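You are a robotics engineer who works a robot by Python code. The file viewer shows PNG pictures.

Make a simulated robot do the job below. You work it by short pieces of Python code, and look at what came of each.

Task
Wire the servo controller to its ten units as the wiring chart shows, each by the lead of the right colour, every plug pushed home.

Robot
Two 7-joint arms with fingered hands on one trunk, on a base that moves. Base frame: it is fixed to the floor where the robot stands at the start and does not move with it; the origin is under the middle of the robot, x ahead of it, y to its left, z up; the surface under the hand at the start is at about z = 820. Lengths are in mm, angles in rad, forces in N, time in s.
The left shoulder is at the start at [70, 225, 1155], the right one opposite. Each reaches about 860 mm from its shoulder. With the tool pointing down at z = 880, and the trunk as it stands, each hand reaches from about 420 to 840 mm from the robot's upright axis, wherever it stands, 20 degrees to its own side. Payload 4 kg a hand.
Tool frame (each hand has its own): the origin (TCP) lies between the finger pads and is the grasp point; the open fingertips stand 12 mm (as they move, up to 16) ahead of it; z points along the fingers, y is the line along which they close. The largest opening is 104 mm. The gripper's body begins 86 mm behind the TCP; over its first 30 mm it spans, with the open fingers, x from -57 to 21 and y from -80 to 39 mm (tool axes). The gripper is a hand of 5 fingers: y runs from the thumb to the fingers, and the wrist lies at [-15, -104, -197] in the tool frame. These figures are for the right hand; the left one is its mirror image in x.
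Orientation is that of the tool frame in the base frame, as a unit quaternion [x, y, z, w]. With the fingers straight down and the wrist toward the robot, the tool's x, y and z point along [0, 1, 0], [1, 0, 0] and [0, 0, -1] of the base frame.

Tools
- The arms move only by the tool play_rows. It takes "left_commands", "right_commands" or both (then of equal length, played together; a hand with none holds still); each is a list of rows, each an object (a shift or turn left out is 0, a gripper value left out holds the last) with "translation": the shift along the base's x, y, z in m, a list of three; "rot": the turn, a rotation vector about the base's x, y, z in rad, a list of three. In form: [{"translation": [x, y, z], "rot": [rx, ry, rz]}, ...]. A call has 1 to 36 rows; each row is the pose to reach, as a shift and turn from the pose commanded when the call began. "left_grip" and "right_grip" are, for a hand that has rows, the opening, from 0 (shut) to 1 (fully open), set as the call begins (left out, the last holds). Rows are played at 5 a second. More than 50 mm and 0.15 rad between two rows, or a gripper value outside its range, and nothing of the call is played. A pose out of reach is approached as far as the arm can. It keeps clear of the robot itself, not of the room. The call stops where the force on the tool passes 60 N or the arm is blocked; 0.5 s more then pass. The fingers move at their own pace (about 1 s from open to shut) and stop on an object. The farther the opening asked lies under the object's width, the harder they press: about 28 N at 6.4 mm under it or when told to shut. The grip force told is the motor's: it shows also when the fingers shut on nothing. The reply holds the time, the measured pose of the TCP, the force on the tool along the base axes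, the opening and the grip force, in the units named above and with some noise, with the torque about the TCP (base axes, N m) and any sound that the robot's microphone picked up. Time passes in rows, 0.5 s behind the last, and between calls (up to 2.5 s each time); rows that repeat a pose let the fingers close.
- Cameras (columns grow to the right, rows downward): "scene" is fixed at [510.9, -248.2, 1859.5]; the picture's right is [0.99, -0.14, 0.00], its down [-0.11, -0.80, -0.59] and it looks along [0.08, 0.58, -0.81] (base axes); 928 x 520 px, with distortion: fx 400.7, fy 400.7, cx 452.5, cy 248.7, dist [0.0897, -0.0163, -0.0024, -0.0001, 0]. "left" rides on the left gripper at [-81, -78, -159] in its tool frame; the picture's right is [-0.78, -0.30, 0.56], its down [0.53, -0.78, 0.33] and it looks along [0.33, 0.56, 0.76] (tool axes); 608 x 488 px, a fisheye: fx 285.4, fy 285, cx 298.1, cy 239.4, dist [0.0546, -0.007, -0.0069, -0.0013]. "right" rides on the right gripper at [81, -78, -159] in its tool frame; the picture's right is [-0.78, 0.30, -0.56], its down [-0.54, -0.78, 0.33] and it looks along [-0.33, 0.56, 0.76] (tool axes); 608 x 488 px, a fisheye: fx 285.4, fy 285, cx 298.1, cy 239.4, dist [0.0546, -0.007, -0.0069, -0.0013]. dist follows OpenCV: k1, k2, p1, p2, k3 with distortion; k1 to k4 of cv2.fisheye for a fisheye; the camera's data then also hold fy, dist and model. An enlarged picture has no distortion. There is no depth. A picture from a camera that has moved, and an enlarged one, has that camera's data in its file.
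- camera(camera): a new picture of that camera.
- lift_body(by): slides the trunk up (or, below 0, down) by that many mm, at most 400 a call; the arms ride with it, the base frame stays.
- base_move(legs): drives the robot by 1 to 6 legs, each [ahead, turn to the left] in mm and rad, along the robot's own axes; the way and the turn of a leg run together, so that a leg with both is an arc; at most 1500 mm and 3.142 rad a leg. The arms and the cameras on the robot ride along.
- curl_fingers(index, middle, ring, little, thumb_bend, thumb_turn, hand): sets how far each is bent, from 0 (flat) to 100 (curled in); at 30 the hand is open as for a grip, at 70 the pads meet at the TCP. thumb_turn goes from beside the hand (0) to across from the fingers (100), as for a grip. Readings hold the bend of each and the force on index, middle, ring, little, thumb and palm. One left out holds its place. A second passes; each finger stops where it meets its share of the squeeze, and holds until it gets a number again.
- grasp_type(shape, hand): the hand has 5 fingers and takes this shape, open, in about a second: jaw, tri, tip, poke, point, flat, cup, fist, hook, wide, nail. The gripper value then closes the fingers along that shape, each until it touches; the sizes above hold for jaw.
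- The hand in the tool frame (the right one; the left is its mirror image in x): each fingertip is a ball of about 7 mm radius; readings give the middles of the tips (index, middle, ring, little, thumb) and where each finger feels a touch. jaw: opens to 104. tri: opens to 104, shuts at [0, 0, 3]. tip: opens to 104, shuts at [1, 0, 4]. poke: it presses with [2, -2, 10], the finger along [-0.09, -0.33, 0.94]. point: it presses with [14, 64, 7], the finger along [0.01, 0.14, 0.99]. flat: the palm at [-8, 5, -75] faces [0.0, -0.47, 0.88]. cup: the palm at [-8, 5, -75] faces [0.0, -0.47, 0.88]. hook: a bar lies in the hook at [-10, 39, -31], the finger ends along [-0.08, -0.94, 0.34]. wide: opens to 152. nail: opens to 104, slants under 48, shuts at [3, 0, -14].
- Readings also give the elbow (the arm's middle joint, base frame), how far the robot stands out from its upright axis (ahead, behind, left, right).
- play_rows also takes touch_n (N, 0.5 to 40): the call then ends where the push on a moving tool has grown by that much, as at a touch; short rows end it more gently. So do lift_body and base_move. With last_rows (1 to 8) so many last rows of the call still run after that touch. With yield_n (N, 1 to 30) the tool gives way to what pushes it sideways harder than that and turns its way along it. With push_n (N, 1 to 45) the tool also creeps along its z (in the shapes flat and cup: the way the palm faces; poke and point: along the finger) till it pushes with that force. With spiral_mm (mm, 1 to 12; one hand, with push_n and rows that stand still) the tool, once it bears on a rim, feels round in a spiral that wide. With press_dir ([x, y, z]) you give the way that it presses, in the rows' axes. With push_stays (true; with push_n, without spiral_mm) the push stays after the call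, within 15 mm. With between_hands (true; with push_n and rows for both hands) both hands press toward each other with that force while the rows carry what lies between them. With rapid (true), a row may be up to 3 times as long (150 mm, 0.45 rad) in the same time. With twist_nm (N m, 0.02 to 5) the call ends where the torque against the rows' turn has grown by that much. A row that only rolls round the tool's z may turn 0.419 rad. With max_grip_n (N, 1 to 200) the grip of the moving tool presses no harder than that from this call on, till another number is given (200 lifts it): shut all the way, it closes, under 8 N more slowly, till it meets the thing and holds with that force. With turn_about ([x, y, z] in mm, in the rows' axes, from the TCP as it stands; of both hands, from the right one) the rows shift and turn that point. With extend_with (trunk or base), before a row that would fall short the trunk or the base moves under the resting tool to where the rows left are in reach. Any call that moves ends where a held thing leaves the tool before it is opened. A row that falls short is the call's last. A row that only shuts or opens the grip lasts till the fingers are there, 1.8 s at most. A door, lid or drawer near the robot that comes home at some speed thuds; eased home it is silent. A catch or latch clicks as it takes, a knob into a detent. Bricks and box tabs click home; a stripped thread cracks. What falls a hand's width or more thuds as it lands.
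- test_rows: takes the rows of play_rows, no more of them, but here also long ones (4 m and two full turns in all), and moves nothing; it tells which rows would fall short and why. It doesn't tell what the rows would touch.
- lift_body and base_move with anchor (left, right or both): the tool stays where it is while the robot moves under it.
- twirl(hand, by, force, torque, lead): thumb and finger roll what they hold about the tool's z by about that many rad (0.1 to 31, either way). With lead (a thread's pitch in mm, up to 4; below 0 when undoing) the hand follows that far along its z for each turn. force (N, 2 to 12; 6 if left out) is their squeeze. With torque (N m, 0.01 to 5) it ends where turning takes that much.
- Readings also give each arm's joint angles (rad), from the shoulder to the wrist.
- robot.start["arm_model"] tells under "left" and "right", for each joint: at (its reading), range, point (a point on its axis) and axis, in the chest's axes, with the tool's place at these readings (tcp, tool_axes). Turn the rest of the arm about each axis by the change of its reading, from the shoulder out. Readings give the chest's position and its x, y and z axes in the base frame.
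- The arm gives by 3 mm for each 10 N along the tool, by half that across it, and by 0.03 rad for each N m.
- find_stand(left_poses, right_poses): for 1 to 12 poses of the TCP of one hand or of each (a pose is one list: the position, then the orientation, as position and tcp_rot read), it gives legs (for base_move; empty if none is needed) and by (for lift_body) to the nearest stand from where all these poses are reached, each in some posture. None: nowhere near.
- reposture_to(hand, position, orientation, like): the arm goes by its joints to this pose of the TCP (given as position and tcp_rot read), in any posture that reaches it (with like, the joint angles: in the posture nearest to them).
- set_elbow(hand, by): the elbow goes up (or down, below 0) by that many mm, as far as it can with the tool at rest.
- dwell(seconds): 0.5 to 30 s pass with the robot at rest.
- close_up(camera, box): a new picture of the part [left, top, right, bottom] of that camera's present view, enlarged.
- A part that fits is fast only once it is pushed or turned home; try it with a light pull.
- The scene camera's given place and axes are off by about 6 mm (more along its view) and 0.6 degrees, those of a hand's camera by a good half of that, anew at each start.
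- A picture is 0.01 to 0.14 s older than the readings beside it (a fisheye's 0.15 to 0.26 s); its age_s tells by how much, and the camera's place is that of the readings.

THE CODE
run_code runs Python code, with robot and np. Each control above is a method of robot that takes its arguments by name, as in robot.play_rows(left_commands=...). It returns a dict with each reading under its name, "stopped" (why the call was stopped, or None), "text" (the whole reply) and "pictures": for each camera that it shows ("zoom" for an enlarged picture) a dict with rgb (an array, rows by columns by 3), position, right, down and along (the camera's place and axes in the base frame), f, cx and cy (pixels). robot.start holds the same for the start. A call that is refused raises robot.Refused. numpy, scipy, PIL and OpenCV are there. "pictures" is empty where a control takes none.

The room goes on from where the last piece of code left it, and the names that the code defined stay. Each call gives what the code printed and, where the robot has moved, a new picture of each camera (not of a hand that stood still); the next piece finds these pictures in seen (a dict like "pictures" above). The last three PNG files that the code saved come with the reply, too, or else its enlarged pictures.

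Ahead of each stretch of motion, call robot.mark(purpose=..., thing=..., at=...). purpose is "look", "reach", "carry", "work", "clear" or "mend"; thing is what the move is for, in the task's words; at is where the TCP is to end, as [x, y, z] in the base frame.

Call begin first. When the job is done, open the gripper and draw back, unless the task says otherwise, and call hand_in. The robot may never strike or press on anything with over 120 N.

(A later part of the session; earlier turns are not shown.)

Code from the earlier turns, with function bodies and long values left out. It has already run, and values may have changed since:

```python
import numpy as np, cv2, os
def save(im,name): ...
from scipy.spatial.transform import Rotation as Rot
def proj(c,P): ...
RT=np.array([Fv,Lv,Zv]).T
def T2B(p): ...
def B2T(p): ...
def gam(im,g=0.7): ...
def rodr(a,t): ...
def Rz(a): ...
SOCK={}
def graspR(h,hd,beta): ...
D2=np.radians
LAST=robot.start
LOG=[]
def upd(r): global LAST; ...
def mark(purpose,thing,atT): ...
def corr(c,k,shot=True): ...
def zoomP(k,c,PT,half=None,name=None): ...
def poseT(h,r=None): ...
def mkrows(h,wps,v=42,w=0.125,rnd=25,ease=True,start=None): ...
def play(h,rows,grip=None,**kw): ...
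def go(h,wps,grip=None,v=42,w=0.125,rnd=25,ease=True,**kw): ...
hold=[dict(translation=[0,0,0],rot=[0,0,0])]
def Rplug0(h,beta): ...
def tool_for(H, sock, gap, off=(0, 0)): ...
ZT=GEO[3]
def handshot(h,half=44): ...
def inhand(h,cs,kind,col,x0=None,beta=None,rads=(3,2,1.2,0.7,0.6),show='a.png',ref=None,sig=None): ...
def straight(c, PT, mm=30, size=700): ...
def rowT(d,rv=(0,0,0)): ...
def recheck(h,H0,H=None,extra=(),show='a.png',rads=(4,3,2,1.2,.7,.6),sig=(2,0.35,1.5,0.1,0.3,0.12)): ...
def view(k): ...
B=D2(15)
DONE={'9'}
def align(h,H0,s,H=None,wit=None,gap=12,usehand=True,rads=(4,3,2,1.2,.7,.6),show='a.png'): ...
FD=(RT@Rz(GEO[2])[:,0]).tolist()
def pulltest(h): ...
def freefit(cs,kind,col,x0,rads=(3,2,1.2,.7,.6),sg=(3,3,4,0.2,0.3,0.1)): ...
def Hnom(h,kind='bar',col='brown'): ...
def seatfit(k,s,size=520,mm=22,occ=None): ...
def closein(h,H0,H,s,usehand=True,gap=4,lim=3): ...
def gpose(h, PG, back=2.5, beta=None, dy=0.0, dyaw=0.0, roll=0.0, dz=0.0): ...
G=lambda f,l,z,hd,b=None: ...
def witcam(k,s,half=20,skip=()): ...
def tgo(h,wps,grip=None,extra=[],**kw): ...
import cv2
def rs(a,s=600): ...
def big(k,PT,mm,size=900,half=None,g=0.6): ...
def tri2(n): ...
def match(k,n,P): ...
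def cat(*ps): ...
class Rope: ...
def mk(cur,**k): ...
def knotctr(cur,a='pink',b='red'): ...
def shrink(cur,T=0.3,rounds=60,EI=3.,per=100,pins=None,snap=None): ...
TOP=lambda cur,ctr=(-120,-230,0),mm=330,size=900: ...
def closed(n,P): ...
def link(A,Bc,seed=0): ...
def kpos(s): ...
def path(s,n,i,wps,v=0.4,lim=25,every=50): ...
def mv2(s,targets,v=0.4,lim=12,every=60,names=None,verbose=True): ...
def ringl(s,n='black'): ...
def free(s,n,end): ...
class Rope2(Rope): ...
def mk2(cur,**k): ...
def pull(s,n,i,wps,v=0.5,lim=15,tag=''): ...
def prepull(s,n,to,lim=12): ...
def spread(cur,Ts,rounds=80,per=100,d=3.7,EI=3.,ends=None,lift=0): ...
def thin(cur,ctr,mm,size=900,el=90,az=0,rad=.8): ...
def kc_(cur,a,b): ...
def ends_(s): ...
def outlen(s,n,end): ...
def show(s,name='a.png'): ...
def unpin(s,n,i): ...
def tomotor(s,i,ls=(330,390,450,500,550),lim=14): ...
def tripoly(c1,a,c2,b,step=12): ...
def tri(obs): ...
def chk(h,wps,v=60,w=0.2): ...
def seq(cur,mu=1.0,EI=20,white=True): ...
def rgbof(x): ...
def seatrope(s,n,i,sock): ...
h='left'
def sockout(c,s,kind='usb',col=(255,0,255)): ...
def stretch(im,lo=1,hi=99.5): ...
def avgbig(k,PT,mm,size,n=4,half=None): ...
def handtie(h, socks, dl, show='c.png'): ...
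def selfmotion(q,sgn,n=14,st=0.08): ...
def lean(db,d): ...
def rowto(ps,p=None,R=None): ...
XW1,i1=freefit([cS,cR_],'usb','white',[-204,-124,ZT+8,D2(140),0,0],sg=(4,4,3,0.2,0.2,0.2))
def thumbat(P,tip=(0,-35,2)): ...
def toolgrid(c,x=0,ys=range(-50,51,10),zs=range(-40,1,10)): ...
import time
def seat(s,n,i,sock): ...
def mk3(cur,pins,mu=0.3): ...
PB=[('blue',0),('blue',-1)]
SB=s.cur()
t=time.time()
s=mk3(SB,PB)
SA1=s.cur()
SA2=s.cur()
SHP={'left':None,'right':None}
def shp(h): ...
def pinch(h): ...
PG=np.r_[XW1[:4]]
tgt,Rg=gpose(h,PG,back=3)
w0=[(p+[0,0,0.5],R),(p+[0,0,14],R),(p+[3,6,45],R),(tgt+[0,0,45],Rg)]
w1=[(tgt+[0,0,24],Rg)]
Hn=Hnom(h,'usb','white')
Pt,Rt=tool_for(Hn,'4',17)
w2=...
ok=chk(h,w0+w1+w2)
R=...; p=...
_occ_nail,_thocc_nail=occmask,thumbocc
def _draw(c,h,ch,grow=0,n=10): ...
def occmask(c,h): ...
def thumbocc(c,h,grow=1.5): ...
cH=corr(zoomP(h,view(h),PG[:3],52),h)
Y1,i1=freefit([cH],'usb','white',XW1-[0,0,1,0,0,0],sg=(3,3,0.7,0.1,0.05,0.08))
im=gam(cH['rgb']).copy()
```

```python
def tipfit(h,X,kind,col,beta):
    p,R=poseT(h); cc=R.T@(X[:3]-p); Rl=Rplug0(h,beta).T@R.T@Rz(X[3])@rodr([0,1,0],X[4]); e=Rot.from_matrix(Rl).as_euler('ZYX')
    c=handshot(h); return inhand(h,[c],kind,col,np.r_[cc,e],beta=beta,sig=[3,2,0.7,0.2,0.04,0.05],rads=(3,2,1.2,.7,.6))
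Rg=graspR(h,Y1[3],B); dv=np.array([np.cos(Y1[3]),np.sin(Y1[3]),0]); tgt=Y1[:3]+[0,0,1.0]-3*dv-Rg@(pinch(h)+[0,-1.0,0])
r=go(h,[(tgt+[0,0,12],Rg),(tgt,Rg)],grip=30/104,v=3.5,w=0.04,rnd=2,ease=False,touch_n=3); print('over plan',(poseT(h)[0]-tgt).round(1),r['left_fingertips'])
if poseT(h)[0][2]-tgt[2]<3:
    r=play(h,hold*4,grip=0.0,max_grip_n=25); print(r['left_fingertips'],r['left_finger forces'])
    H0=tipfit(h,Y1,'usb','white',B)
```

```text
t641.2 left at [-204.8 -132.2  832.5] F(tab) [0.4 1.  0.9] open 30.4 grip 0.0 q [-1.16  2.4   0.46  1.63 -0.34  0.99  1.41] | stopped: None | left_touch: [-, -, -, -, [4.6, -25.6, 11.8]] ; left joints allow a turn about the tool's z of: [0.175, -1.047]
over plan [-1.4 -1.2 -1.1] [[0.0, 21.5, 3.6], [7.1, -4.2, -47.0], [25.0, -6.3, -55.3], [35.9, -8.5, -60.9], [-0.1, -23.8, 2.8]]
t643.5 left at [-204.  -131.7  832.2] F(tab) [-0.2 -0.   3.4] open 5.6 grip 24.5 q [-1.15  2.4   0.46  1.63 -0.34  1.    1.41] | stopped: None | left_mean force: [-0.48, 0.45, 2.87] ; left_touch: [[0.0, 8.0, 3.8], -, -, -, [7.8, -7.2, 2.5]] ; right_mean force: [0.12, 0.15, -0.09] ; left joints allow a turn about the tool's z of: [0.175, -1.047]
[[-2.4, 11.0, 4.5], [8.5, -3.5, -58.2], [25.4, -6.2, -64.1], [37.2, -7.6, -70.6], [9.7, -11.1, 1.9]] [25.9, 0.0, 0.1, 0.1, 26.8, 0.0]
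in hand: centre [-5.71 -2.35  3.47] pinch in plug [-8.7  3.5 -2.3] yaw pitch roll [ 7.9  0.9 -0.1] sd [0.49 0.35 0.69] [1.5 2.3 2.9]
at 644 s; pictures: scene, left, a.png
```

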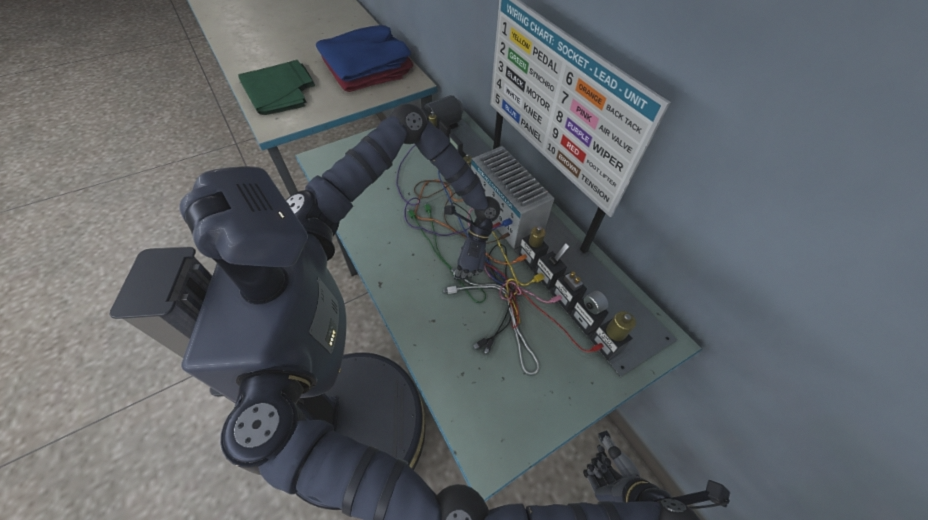

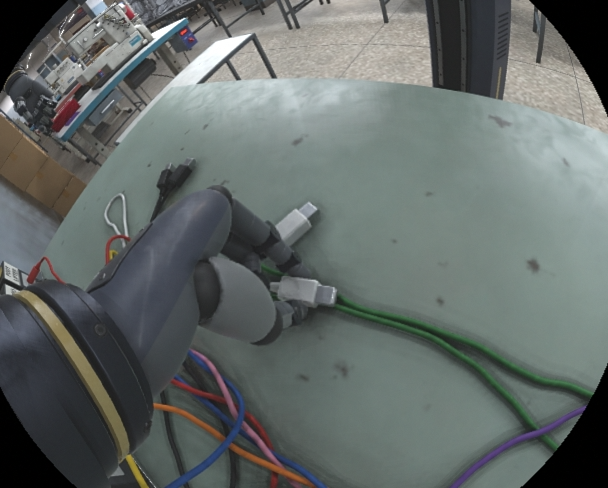

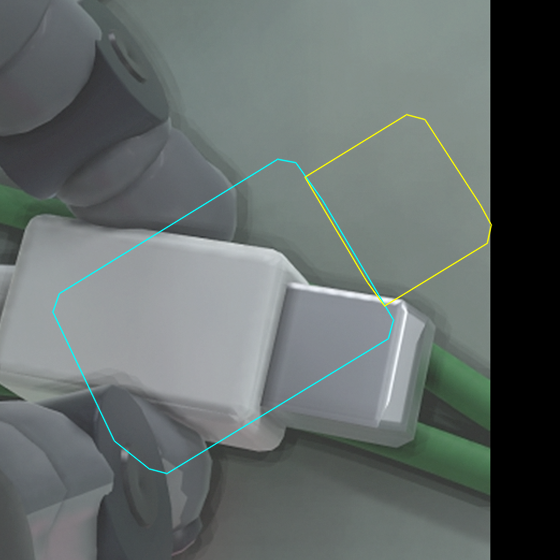

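```python
for l in LOG:
    for k in ('left','right'):
        t=l.get(k+'_touch')
        if t and l.get(k+'_shape')=='nail':
            for i in (0,4):
                if t[i] is not None:
                    d=np.array(t[i])-l[k+'_fingertips'][i]
                    if d[1]*(1 if i==0 else -1)>1.0: print(round(l['clock'],1),k,'index' if i==0 else 'thumb','open',l[k+'_opening'],'tip',l[k+'_fingertips'][i],'touch',t[i],'d',d.round(1),'F',l[k+'_finger forces'][i])
print()
for l in LOG:
    if l.get('left_shape')=='nail' and l['left_grip_force']>20 and abs((RT.T@np.array(l['left_wrist_force']))[0])>10: print(round(l['clock']),(RT.T@np.array(l['left_wrist_force'])).round(1),l['left_fingertips'][0],l['left_fingertips'][4])
```

```text
26.1 right index open 24.3 tip [2.1, 18.5, -13.6] touch [-1.6, 37.6, -16.2] d [-3.7 19.1 -2.6] F 0.9
36.9 right thumb open 21.2 tip [1.8, -18.3, -14.7] touch [-2.4, -19.8, -6.8] d [-4.2 -1.5  7.9] F 1.5
62.3 right thumb open 21.8 tip [2.0, -18.1, -15.3] touch [-1.6, -21.2, -6.4] d [-3.6 -3.1  8.9] F 1.0
118.0 right thumb open 21.2 tip [2.3, -18.6, -15.1] touch [-2.5, -20.9, -7.0] d [-4.8 -2.3  8.1] F 0.8
210.3 left thumb open 20.1 tip [-2.3, -18.1, -14.6] touch [2.0, -21.3, -7.1] d [ 4.3 -3.2  7.5] F 0.9
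255.0 left thumb open 21.7 tip [-3.2, -17.6, -14.7] touch [2.4, -21.6, -6.8] d [ 5.6 -4.   7.9] F 0.6
289.8 left index open 21.5 tip [-2.2, 17.7, -14.3] touch [2.7, 20.9, -7.7] d [4.9 3.2 6.6] F 1.0
320.7 left thumb open 21.0 tip [-3.4, -18.5, -15.2] touch [2.0, -20.9, -7.0] d [ 5.4 -2.4  8.2] F 0.2
530.1 left thumb open 21.4 tip [-2.8, -19.1, -15.2] touch [2.3, -21.3, -6.6] d [ 5.1 -2.2  8.6] F 0.7
631.2 left thumb open 25.2 tip [-2.1, -20.7, -15.4] touch [1.8, -23.0, -6.5] d [ 3.9 -2.3  8.9] F 0.3

227 [-16.    2.4  -1.1] [-2.8, 8.8, -13.5] [-1.3, -12.3, -16.6]
269 [-16.4  -0.8   0.4] [-4.2, 9.1, -14.9] [-1.4, -11.9, -16.0]
280 [-16.1  -1.1   1.2] [-4.0, 8.6, -14.0] [-0.5, -11.7, -16.0]
307 [-17.    2.8  -1. ] [-2.6, 8.5, -12.5] [-0.2, -10.5, -15.2]
334 [-16.9  -1.4  -0.2] [-3.9, 8.8, -12.7] [-0.1, -12.0, -15.6]
358 [-14.8   0.3  -0.8] [-3.3, 11.6, -12.4] [0.9, -12.8, -15.7]
442 [-15.5   3.1  -2. ] [-3.1, 11.1, -13.5] [-0.8, -10.8, -15.7]
518 [-16.9   2.3  -0.9] [-2.2, 10.6, -13.6] [-0.9, -10.5, -16.6]
554 [-17.9  -3.8   0.5] [-4.1, 7.9, -14.1] [-0.2, -12.3, -15.4]
584 [-12.8  -1.2  -0.8] [-4.0, 12.6, -13.2] [-0.9, -14.8, -15.3]
611 [-16.3  -0.6  -0.1] [-3.9, 11.4, -11.5] [-0.9, -14.2, -15.3]
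612 [-11.9  -1.5  -0.8] [-3.9, 11.4, -11.5] [-0.6, -14.1, -14.8]
614 [-17.4  -2.9   0.1] [-2.9, 11.9, -12.0] [0.5, -14.6, -15.1]
at 644 s; pictures: none, as the robot has not moved
```

```python
mark('mend','white plug: ease the squeeze',poseT(h)[0]+[0,0,6])
r=play(h,[rowT([0,0,z]) for z in (0.5,1.5,3,5,6,6)],grip=0.0,max_grip_n=12); print(r['left_fingertips'],r['left_finger forces'])
tp=np.array(r['left_fingertips']); ya=np.arctan2(tp[4][0]-tp[0][0],tp[0][1]-tp[4][1]); print(np.degrees(ya))
mid=(tp[0]+tp[4])/2
H0=inhand(h,[handshot(h)],'usb','white',np.r_[mid+Rplug0(h,B)@[3,0,0],-ya,0,0],beta=B,sig=[4,2,1.5,0.3,0.1,0.1],rads=(5,4,3,2,1.2,.7,.6))
```

```text
t644.8 left at [-203.  -131.5  838.4] F(tab) [0.6 0.3 0. ] open 4.3 grip 5.1 q [-1.14  2.39  0.46  1.64 -0.34  1.    1.41] | stopped: None | left_touch: [[-0.4, 9.2, 5.0], -, -, -, [1.5, -8.3, 3.7]] ; left joints allow a turn about the tool's z of: [0.175, -1.047]
[[-1.3, 14.0, 5.6], [7.6, -1.9, -59.4], [25.1, -4.4, -64.9], [37.8, -4.8, -71.3], [0.2, -13.5, 4.0]] [7.7, 0.1, 0.1, 0.0, 7.5, 0.2]
3.122130462115708
in hand: centre [-2.72 -0.3   3.99] pinch in plug [-2.   0.4 -1.3] yaw pitch roll [-4.3 -2.2 -0.7] sd [0.24 0.24 0.45] [0.5 1.  2.1]
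at 645 s; pictures: scene, left, a.png
```

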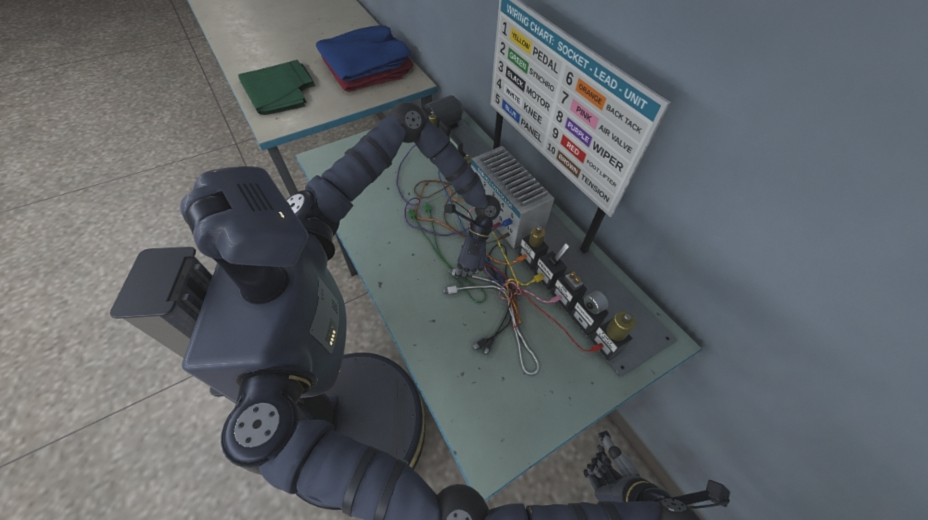

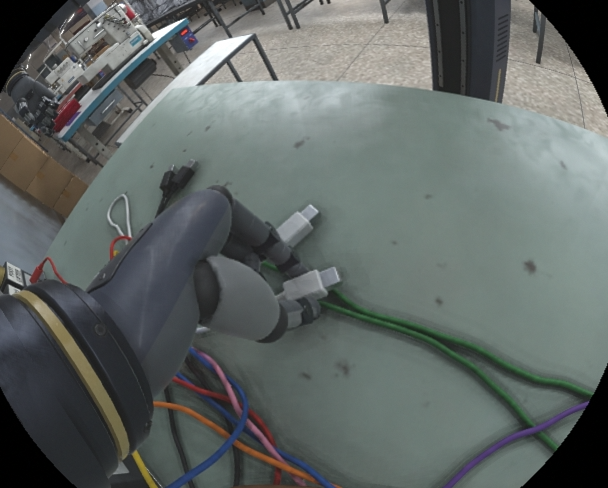

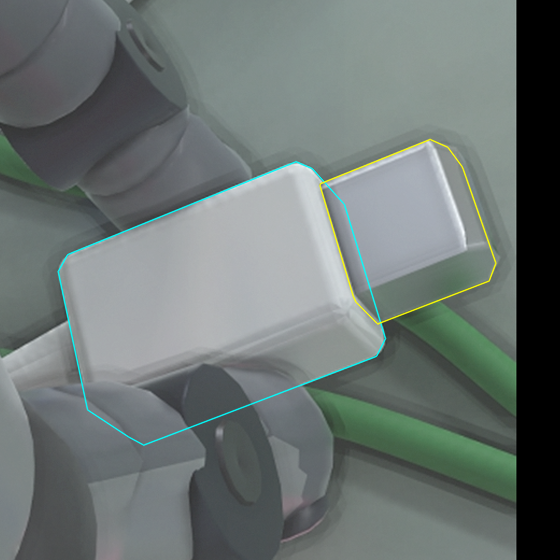

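```python
p,R=poseT(h); Pt,Rt=tool_for(H0,'4',17)
w2=[(p+[-3,4,25],R),G(-205,-75,ZT+72,122),G(-170,10,ZT+105,100)]
w3=[G(-125,-15,ZT+118,50),(Pt+[-25,2,2],graspR(h,D2(10),B)),(Pt,Rt)]
ok=chk(h,w2+w3+[(Pt+[50,0,0],Rt)]); print(ok)
if ok:
    mark('carry','white plug',Pt)
    r=go(h,w2,grip=0.0,max_grip_n=16,v=16,w=0.08,rnd=25); print(r['left_fingertips'],r['left_finger forces'])
    H=recheck(h,H0,sig=(2,0.6,1.5,0.25,0.3,0.12))
```

```text
True
t648.2 left at [-170.4    9.2  923.7] F(tab) [ 0.3 -1.  -0.7] open 4.3 grip 7.1 q [-0.87  2.28  0.35  1.62 -0.69  1.54  0.93] | stopped: None | left_touch: [[0.0, 9.0, 4.8], -, -, -, [2.0, -7.4, 4.1]] ; left joints allow a turn about the tool's z of: [4.014, -2.094]
[[0.0, 13.4, 5.2], [7.5, -1.8, -58.1], [25.1, -4.4, -64.9], [36.9, -5.9, -70.5], [2.6, -13.8, 3.6]] [8.7, 0.2, 0.0, 0.0, 8.7, 0.0]
in hand: centre [-1.53  0.04  4.92] pinch in plug [-2.8 -0.5 -0. ] yaw pitch roll [-5.  -3.1  6.4] sd [0.42 0.3  0.8 ] [1.  1.1 1.9]
at 649 s; pictures: scene, left, a.png
```

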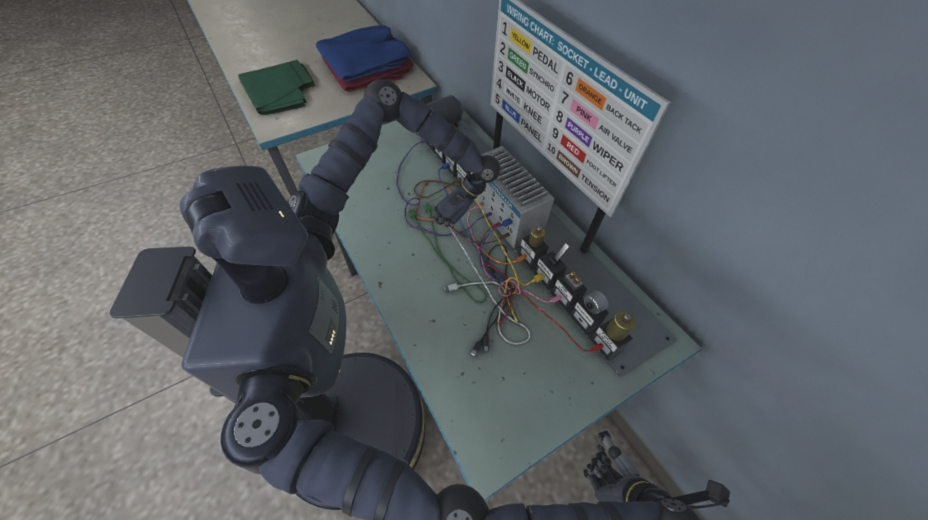

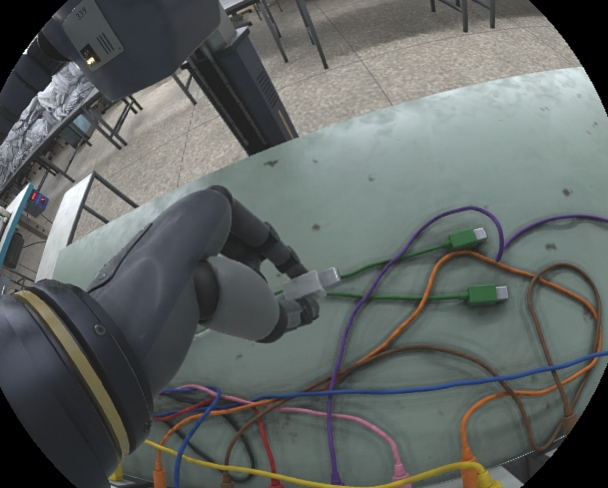

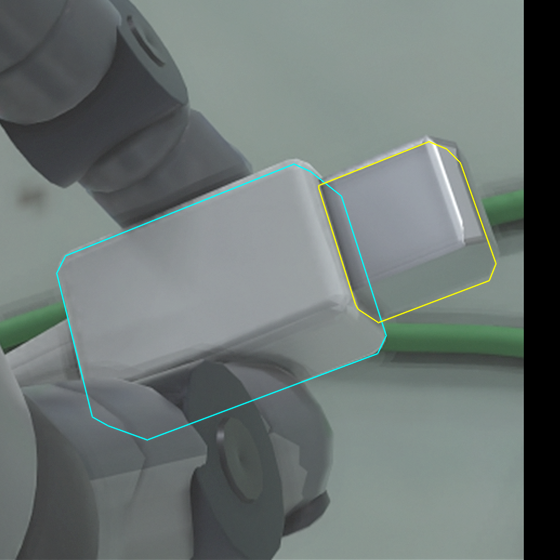

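```python
H['R']=H0['R']; H['x'][3:]=H0['x'][3:]; Pt,Rt=tool_for(H0,'4',17)
w3=[G(-125,-15,ZT+122,50),(Pt+[-25,2,2],graspR(h,D2(10),B)),(Pt,Rt)]
r=tgo(h,w3,grip=0.0,max_grip_n=19,v=18,w=0.11,rnd=25); print(r['left_fingertips'],r['left_finger forces'])
H=recheck(h,H0,sig=(2,0.6,1.5,0.25,0.3,0.12),show='b.png')
H=align(h,H0,'4',H,gap=17)
```

```text
t652.7 left at [-46.5 -54.9 928.7] F(tab) [-0.1 -0.8  0. ] open 4.0 grip 8.9 q [-1.02  2.49  0.6   1.66 -1.52  1.57 -0.18] | stopped: None | left_touch: [[-0.9, 9.4, 5.1], -, -, -, [-0.6, -8.5, 4.1]] ; left joints allow a turn about the tool's z of: [3.665, -3.491]
[[-1.0, 13.0, 5.1], [7.5, -1.8, -58.1], [25.1, -4.4, -64.9], [36.9, -5.9, -70.5], [0.4, -13.3, 4.0]] [10.1, 0.0, 0.0, 0.0, 10.1, 0.0]
in hand: centre [-3.67 -0.35  3.58] pinch in plug [-3.2  0.1 -1.5] yaw pitch roll [-2.3 -5.6 -1.9] sd [0.42 0.36 0.7 ] [0.9 1.3 4.1]
witness: 3 sockets, shift 0.10
in hand [-3.1  0.1  4.7] ypr [-1.9 -4.9  0.8] delta [-1.1 -0.4 -1.8] sd [0.6 0.4 1.1] [0.3 0.9 0.5]
tip depth -18.6 left 0.3 up -2.8 | yaw 2.7 pitch 2.6 roll 1.9
at 653 s; pictures: scene, left, b.png, a.png
```

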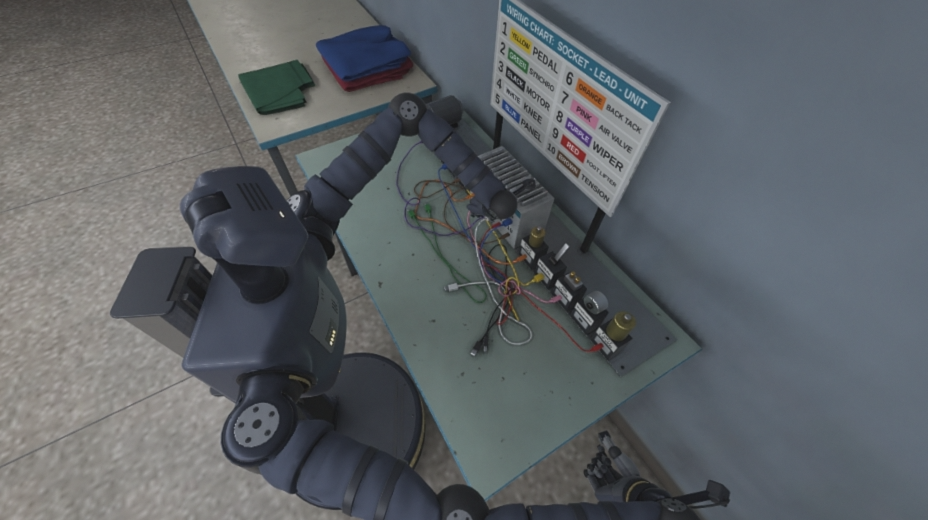

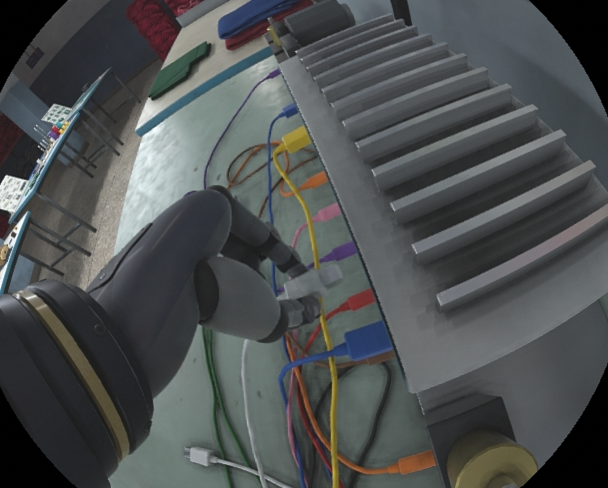

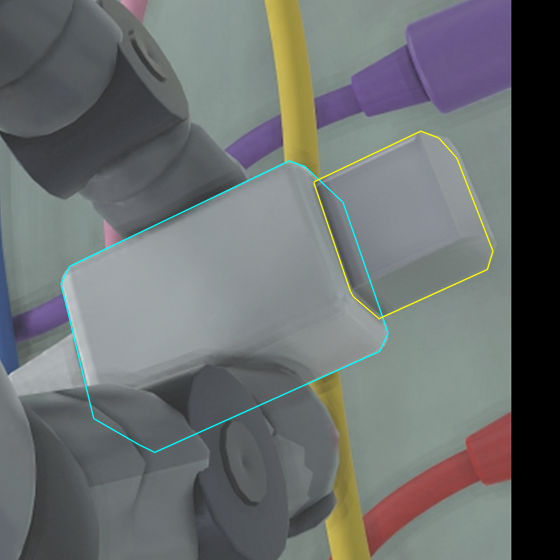

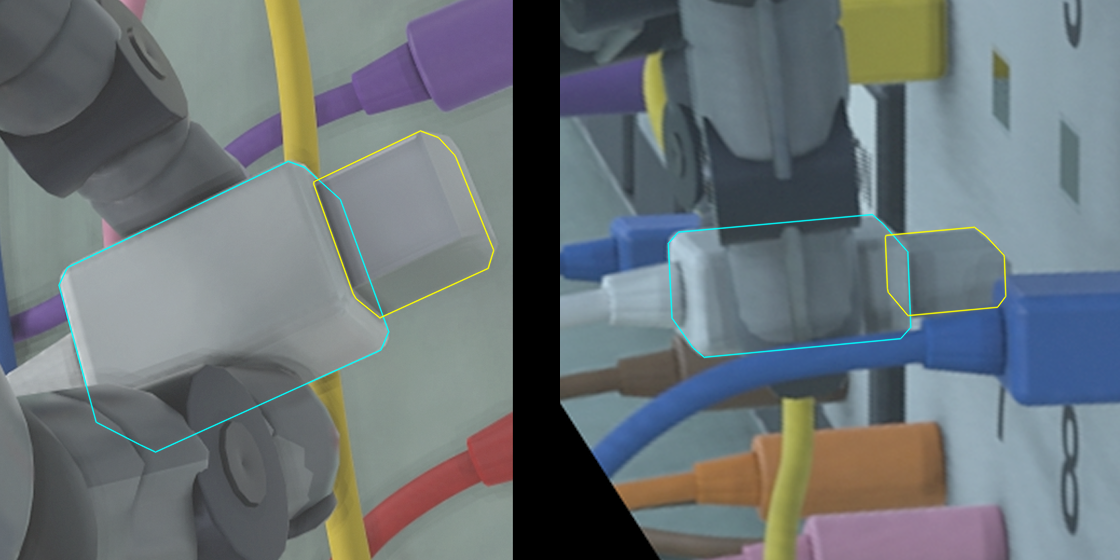

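```python
o=handtie(h,['8','9','5'],H['delta'])
H0t=dict(H0); H0t['x']=H['x'].copy()
H=closein(h,H0t,H,'4'); print(LAST['left_fingertips'],LAST['left_finger forces'])
```

```text
8 hand delta [-0.7  0.4 -1.7] sd [0.1 0.2 0.3]
9 hand delta [-0.7  1.1 -1.8] sd [0.1 0.1 0.3]
5 hand delta [-1.1 -0.5 -1.7] sd [0.1 0.1 0.3]
t654.4 left at [-31.6 -53.5 932.9] F(tab) [ 0.7  0.1 -0.1] open 5.4 grip 8.4 q [-1.01  2.46  0.61  1.61 -1.51  1.55 -0.32] | stopped: None | left_touch: [[-1.1, 8.1, 4.8], -, -, -, [0.5, -9.3, 3.7]] ; left joints allow a turn about the tool's z of: [3.665, -4.014]
witness: 2 sockets, shift 0.29
in hand [-2.3  0.6  5.1] ypr [-1.5 -5.9  0.6] delta [-0.4 -0.1 -0.5] sd [0.6 0.6 2. ] [0.3 1.  0.6]
tip depth -4.0 left 1.7 up 1.1 | yaw 0.1 pitch 1.0 roll -0.4
t658.3 left at [-25.6 -55.5 932.5] F(tab) [ 0.3  0.5 -0.2] open 4.1 grip 12.8 q [-1.03  2.48  0.61  1.57 -1.5   1.55 -0.35] | stopped: stopped in row 7 (left hand): the force on the tool changed by as much as was asked; the commanded pose now lies on the row's line, as far along as the tool got | left_touch: [[0.0, 9.0, 5.0], -, -, -, [1.7, -7.6, 4.1]] ; left joints allow a turn about the tool's z of: [3.665, -4.189] ; stopped in row 7 (left hand): the force on the tool changed by as much as was asked; the commanded pose now lies on the row's line, as far along as the tool got
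tip depth 2.1 left -0.6 up -0.1 | yaw 0.1 pitch 0.2 roll 0.1
witness: 1 sockets, shift 0.07
[[-0.5, 13.0, 3.5], [7.5, -1.8, -58.1], [25.1, -4.4, -64.9], [36.9, -5.9, -70.5], [2.1, -12.0, 3.7]] [14.0, 0.1, 0.1, 0.0, 14.1, 0.1]
at 659 s; pictures: scene, left, c.png, a.png, b.png
```

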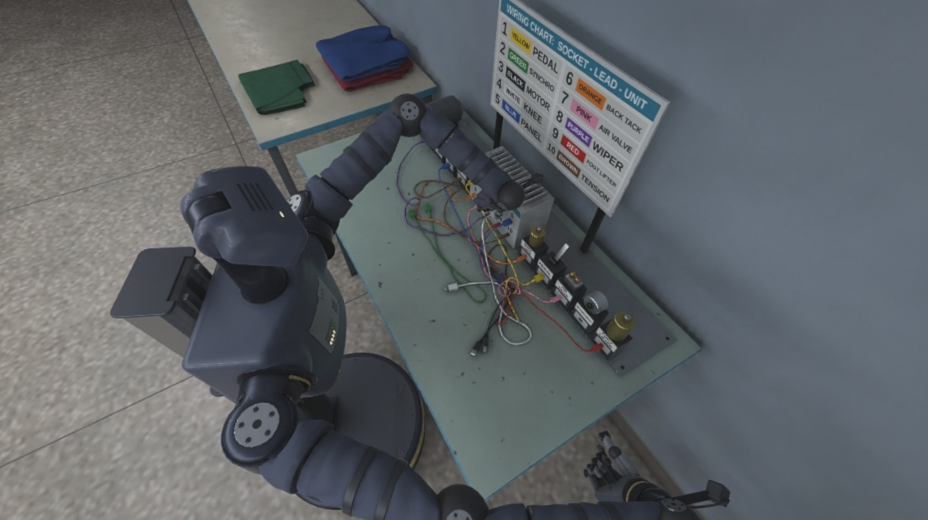

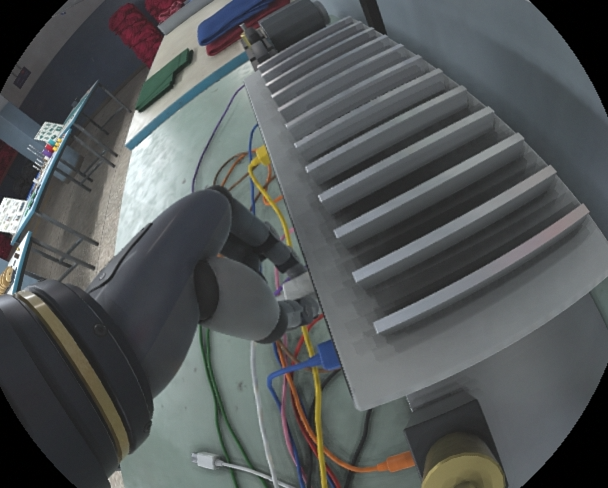

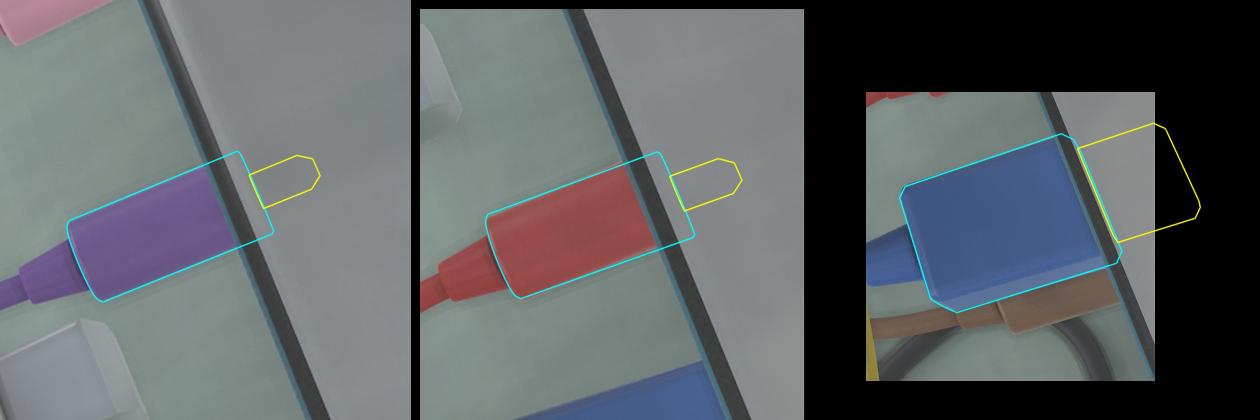

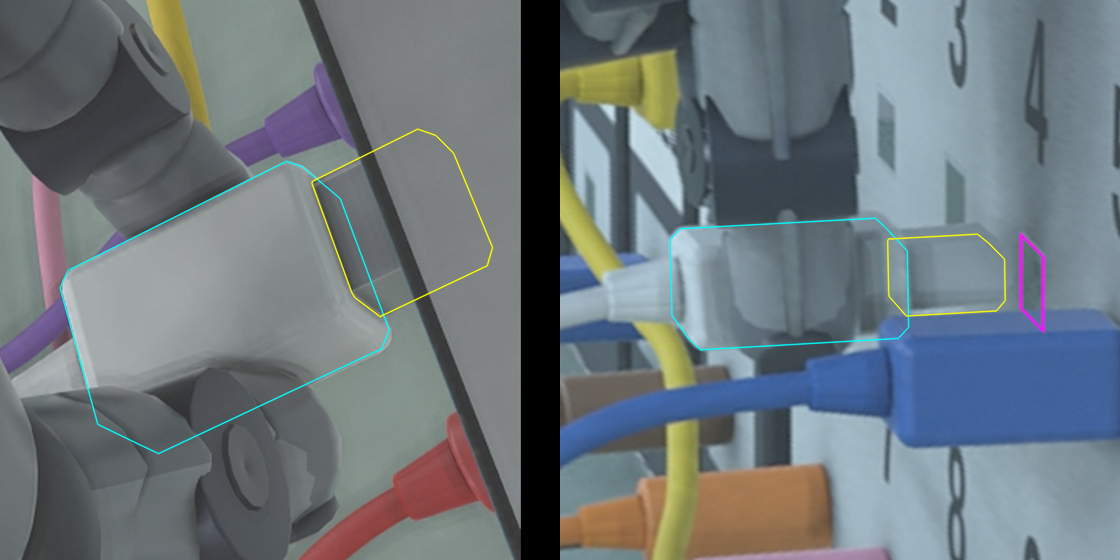

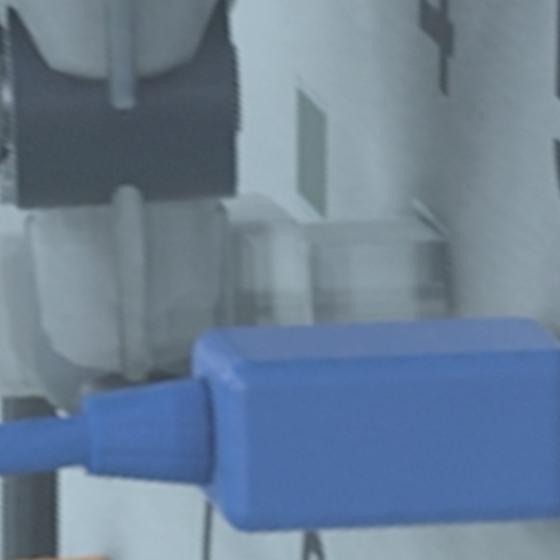

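```python
def avgw(k,s,off=(-5,0,0),mm=13,size=700,n=4):
    cs=[straight(witcam(k,s,half=9,skip=(s,))[0],SOCK[s]+np.array(off,float),mm,size) for _ in range(1)]
    return avgbig(k,SOCK[s]+np.array(off,float),mm,size,n=n,half=10)
a=avgbig('right',SOCK['4']+[-5,0,0],13,700,half=10); b=avgbig('scene',SOCK['4']+[-5,0,0],25,700,half=14)
save(np.hstack([a['rgb'],b['rgb']]),'a.png'); p,R=poseT(h); print(chk(h,[(p+[35,0,0],R)]))
```

```text
True
at 659 s; pictures: scene, a.png
```

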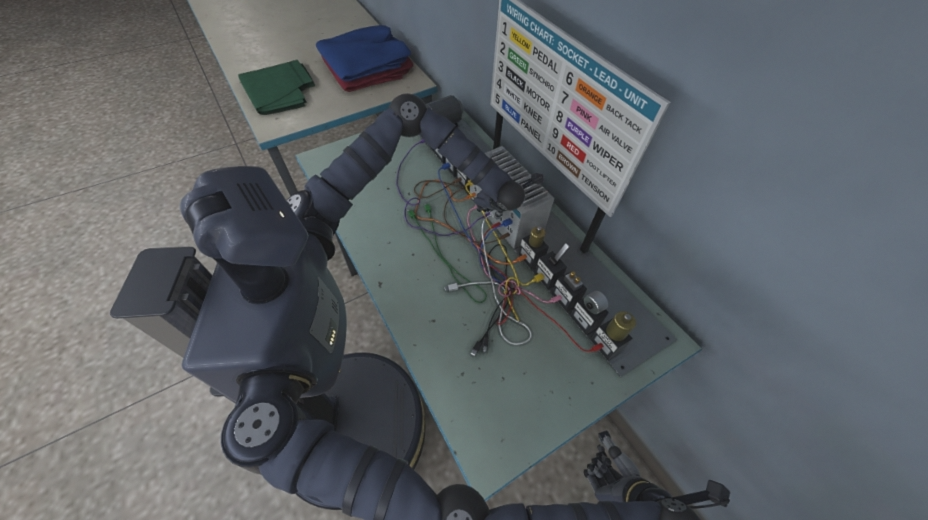

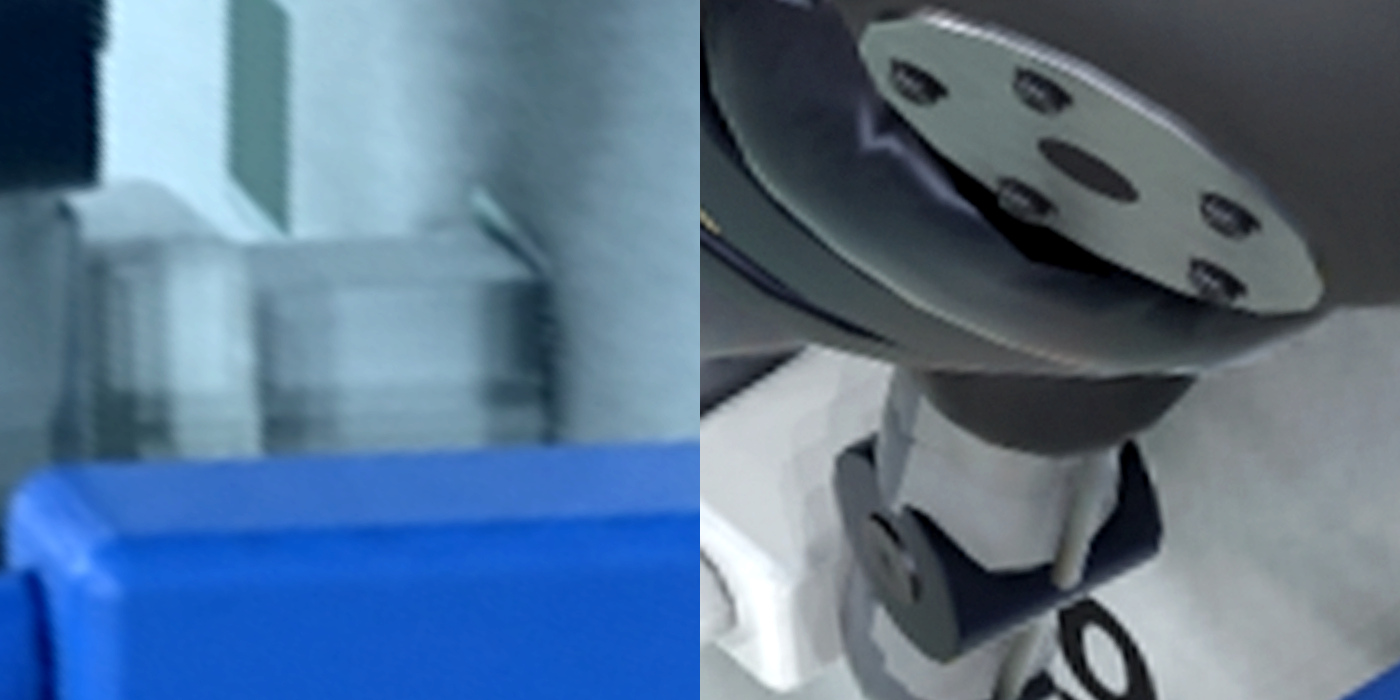

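```python
def pushtip(h,n=19,F=23):
    p0=poseT(h)[0]; r=play(h,[rowT([d,0,0]) for d in [0.5,1,2,3,4]+[5]*8],grip=0.0,max_grip_n=F,push_n=n,press_dir=FD); d=poseT(h)[0]-p0; snap='snap' in r['text'] or 'click' in r['text']
    print('push: went',d.round(1),'snap',snap,r[h+'_fingertips'][0],r[h+'_fingertips'][4],r[h+'_finger forces']); return snap,d
snap,d=pushtip(h)
if snap: pulltest(h)
a=avgbig('right',SOCK['4']+[-12,0,4],22,700,half=14); save(a['rgb'],'a.png')
```

```text
t662.1 left at [-13.  -53.4 931.6] F(tab) [-16.5   1.   -0.8] open 4.2 grip 23.4 q [-1.06  2.5   0.61  1.48 -1.48  1.55 -0.41] | stopped: None | left_mean force: [-15.88, -4.04, -1.04] ; left_touch: [[0.1, 9.9, 4.9], -, -, -, [7.8, -7.3, 2.8]] ; right_mean force: [0.04, -0.21, -0.14] ; left joints allow a turn about the tool's z of: [3.665, -0.698]
push: went [12.6  2.1 -0.9] snap False [-0.5, 13.0, 3.5] [8.1, -11.0, 2.6] [23.4, 0.0, 0.1, 0.0, 23.0, 0.0]
at 662 s; pictures: scene, left, a.png
```

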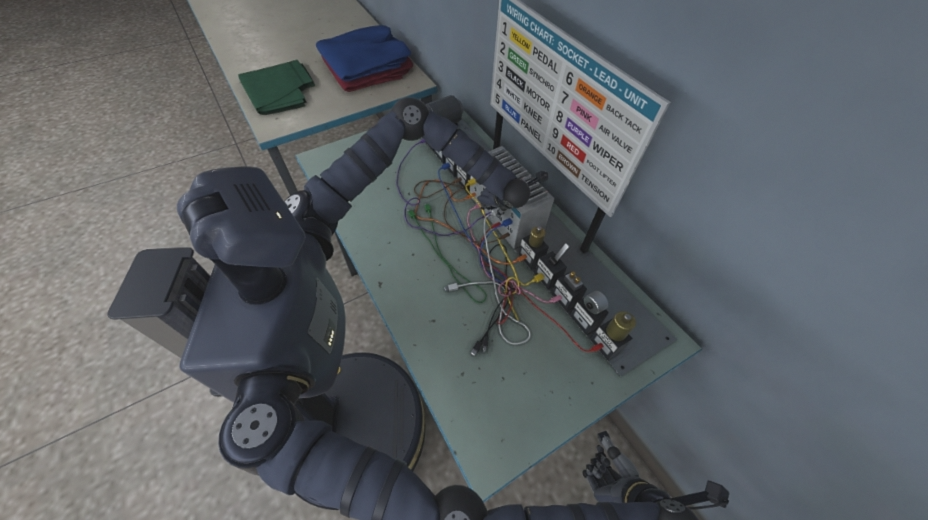

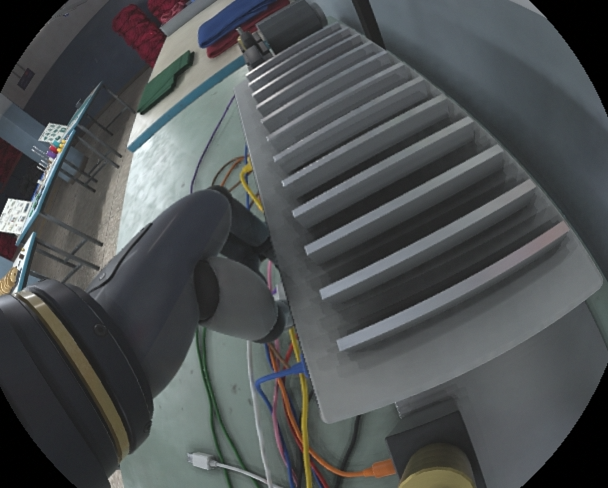

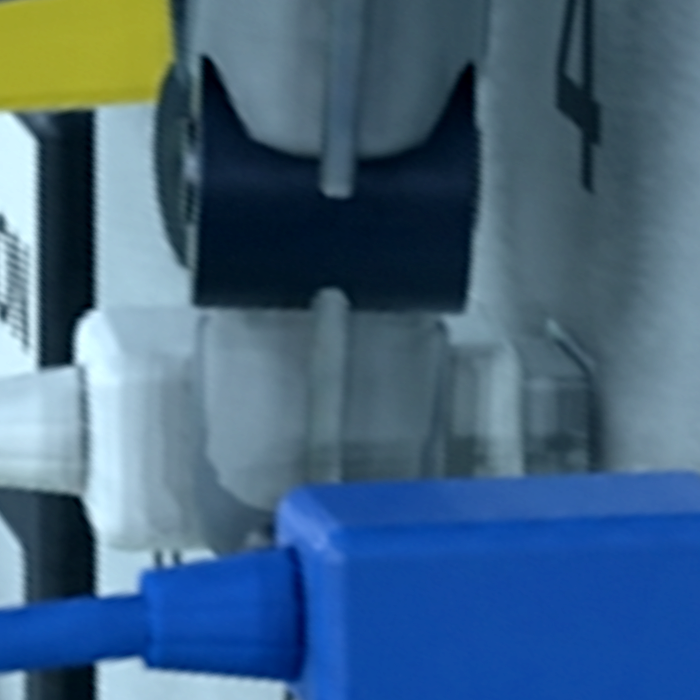

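```python
p,R=poseT(h); piv=p+R@[3,0,3.2]; print('beta',np.degrees(np.arcsin(R[0,2])))
def lean(db,d):
    Q=rodr([0,1,0],-D2(db)); R2=Q@R; return piv+[d,0,0]-R2@[3,0,3.2],R2
rows=[rowto(lean(a,d)) for a,d in ((1.5,0),(3,0.3),(4.5,0.8),(6,1.5))]+[rowto(lean(6,2))]*6
p0=poseT(h)[0]; r=play(h,rows,grip=0.0,max_grip_n=26,push_n=21,press_dir=FD); print(poseT(h)[0]-p0,r['left_fingertips'],r['left_finger forces']); snap='snap' in r['text'] or 'click' in r['text']
if snap: pulltest(h)
a=avgbig('right',SOCK['4']+[-12,0,4],22,700,half=14); save(a['rgb'],'a.png')
```

```text
beta 8.410384241784659
t664.2 left at [ -6.2 -54.6 932.4] F(tab) [-19.3   1.3  -0.7] open 3.8 grip 26.0 q [-1.04  2.5   0.59  1.54 -1.55  1.5  -0.3 ] | stopped: None | left_mean force: [-17.26, -4.73, -1.48] ; left_touch: [[-0.1, 11.2, 4.8], -, -, -, [10.3, -4.3, 2.0]] ; right_mean force: [-0.04, 0.13, 0.08] ; left joints allow a turn about the tool's z of: [3.665, -6.283] ; heard: snap
[ 6.732 -1.238  0.8  ] [[0.7, 13.6, 4.8], [7.5, -1.8, -58.1], [25.1, -4.4, -64.9], [36.9, -5.9, -70.5], [11.1, -10.4, 1.6]] [28.0, 0.0, 0.1, 0.1, 27.0, 0.1]
t665.7 left at [ -8.6 -52.6 932.6] F(tab) [ 3.8  2.1 -1.6] open 3.8 grip 25.7 q [-1.02  2.49  0.58  1.58 -1.56  1.5  -0.26] | stopped: None | left_mean force: [-2.07, 1.37, -0.85] ; left_touch: [[-0.7, 9.9, 5.4], -, -, -, [7.5, -5.7, 3.0]] ; right_mean force: [-0.24, -0.15, -0.11] ; left joints allow a turn about the tool's z of: [3.665, -6.283]
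pull: went [-2.3  2.   0.2]
at 666 s; pictures: scene, left, a.png
```

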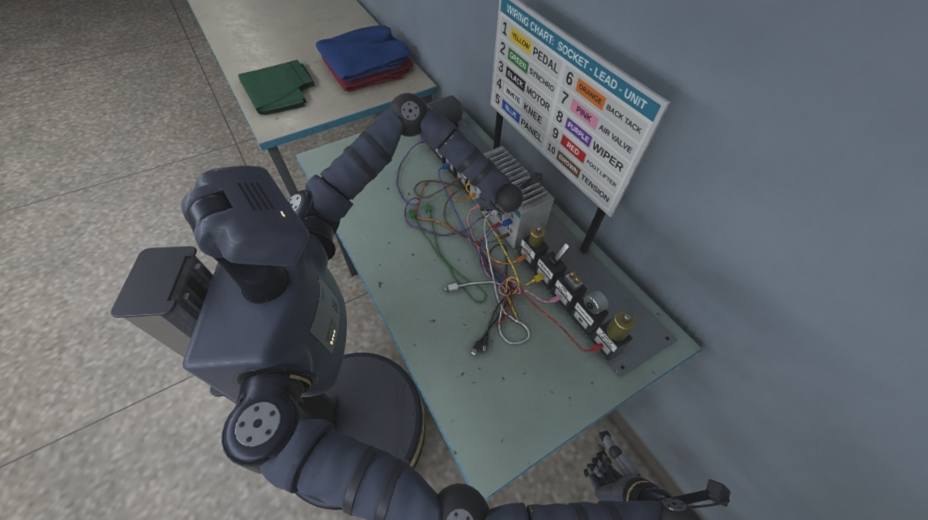

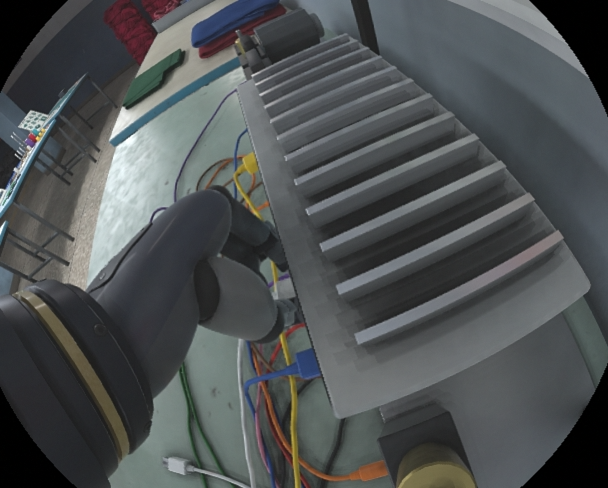

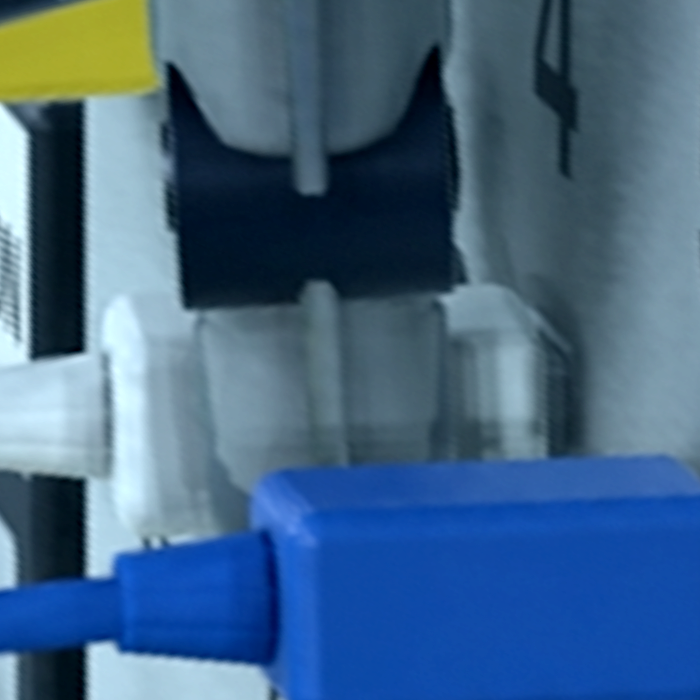

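```python
def letgotip(h,s,op=26):
    p,R=poseT(h); mark('clear','plug in socket '+s,p+[-32,0,45])
    r=play(h,[rowT(d) for d in ([-1.5,0,0],[-3.5,0,0.5],[-5,0,5],[-7,0,14],[-11,0,26],[-20,0,38],[-32,0,45])],grip=op/104); DONE.add(s); return r
r=letgotip(h,'4')
a=avgbig('right',SOCK['4']+[-12,0,4],22,600,half=14); b=avgbig('scene',SOCK['4']+[-12,0,4],30,600,half=14); c=avgbig('left',SOCK['4']+[-12,0,4],30,600,half=44)
save(np.hstack([a['rgb'],b['rgb'],c['rgb']]),'a.png'); save(seatfit('right','4'),'b.png')
```

```text
t667.4 left at [-45.6 -53.4 979. ] F(tab) [ 0.5 -0.1 -0.3] open 24.4 grip 0.0 q [-0.86  2.46  0.58  1.74 -1.52  1.58 -0.23] | stopped: None | left joints allow a turn about the tool's z of: [3.665, -3.665]
witness: 2 sockets, shift 0.42
4 tied True gap 1.70 dz 0.26 yaw -2.1 droop 2.6 [0.18 0.3  0.22]
at 667 s; pictures: scene, left, a.png, b.png
```

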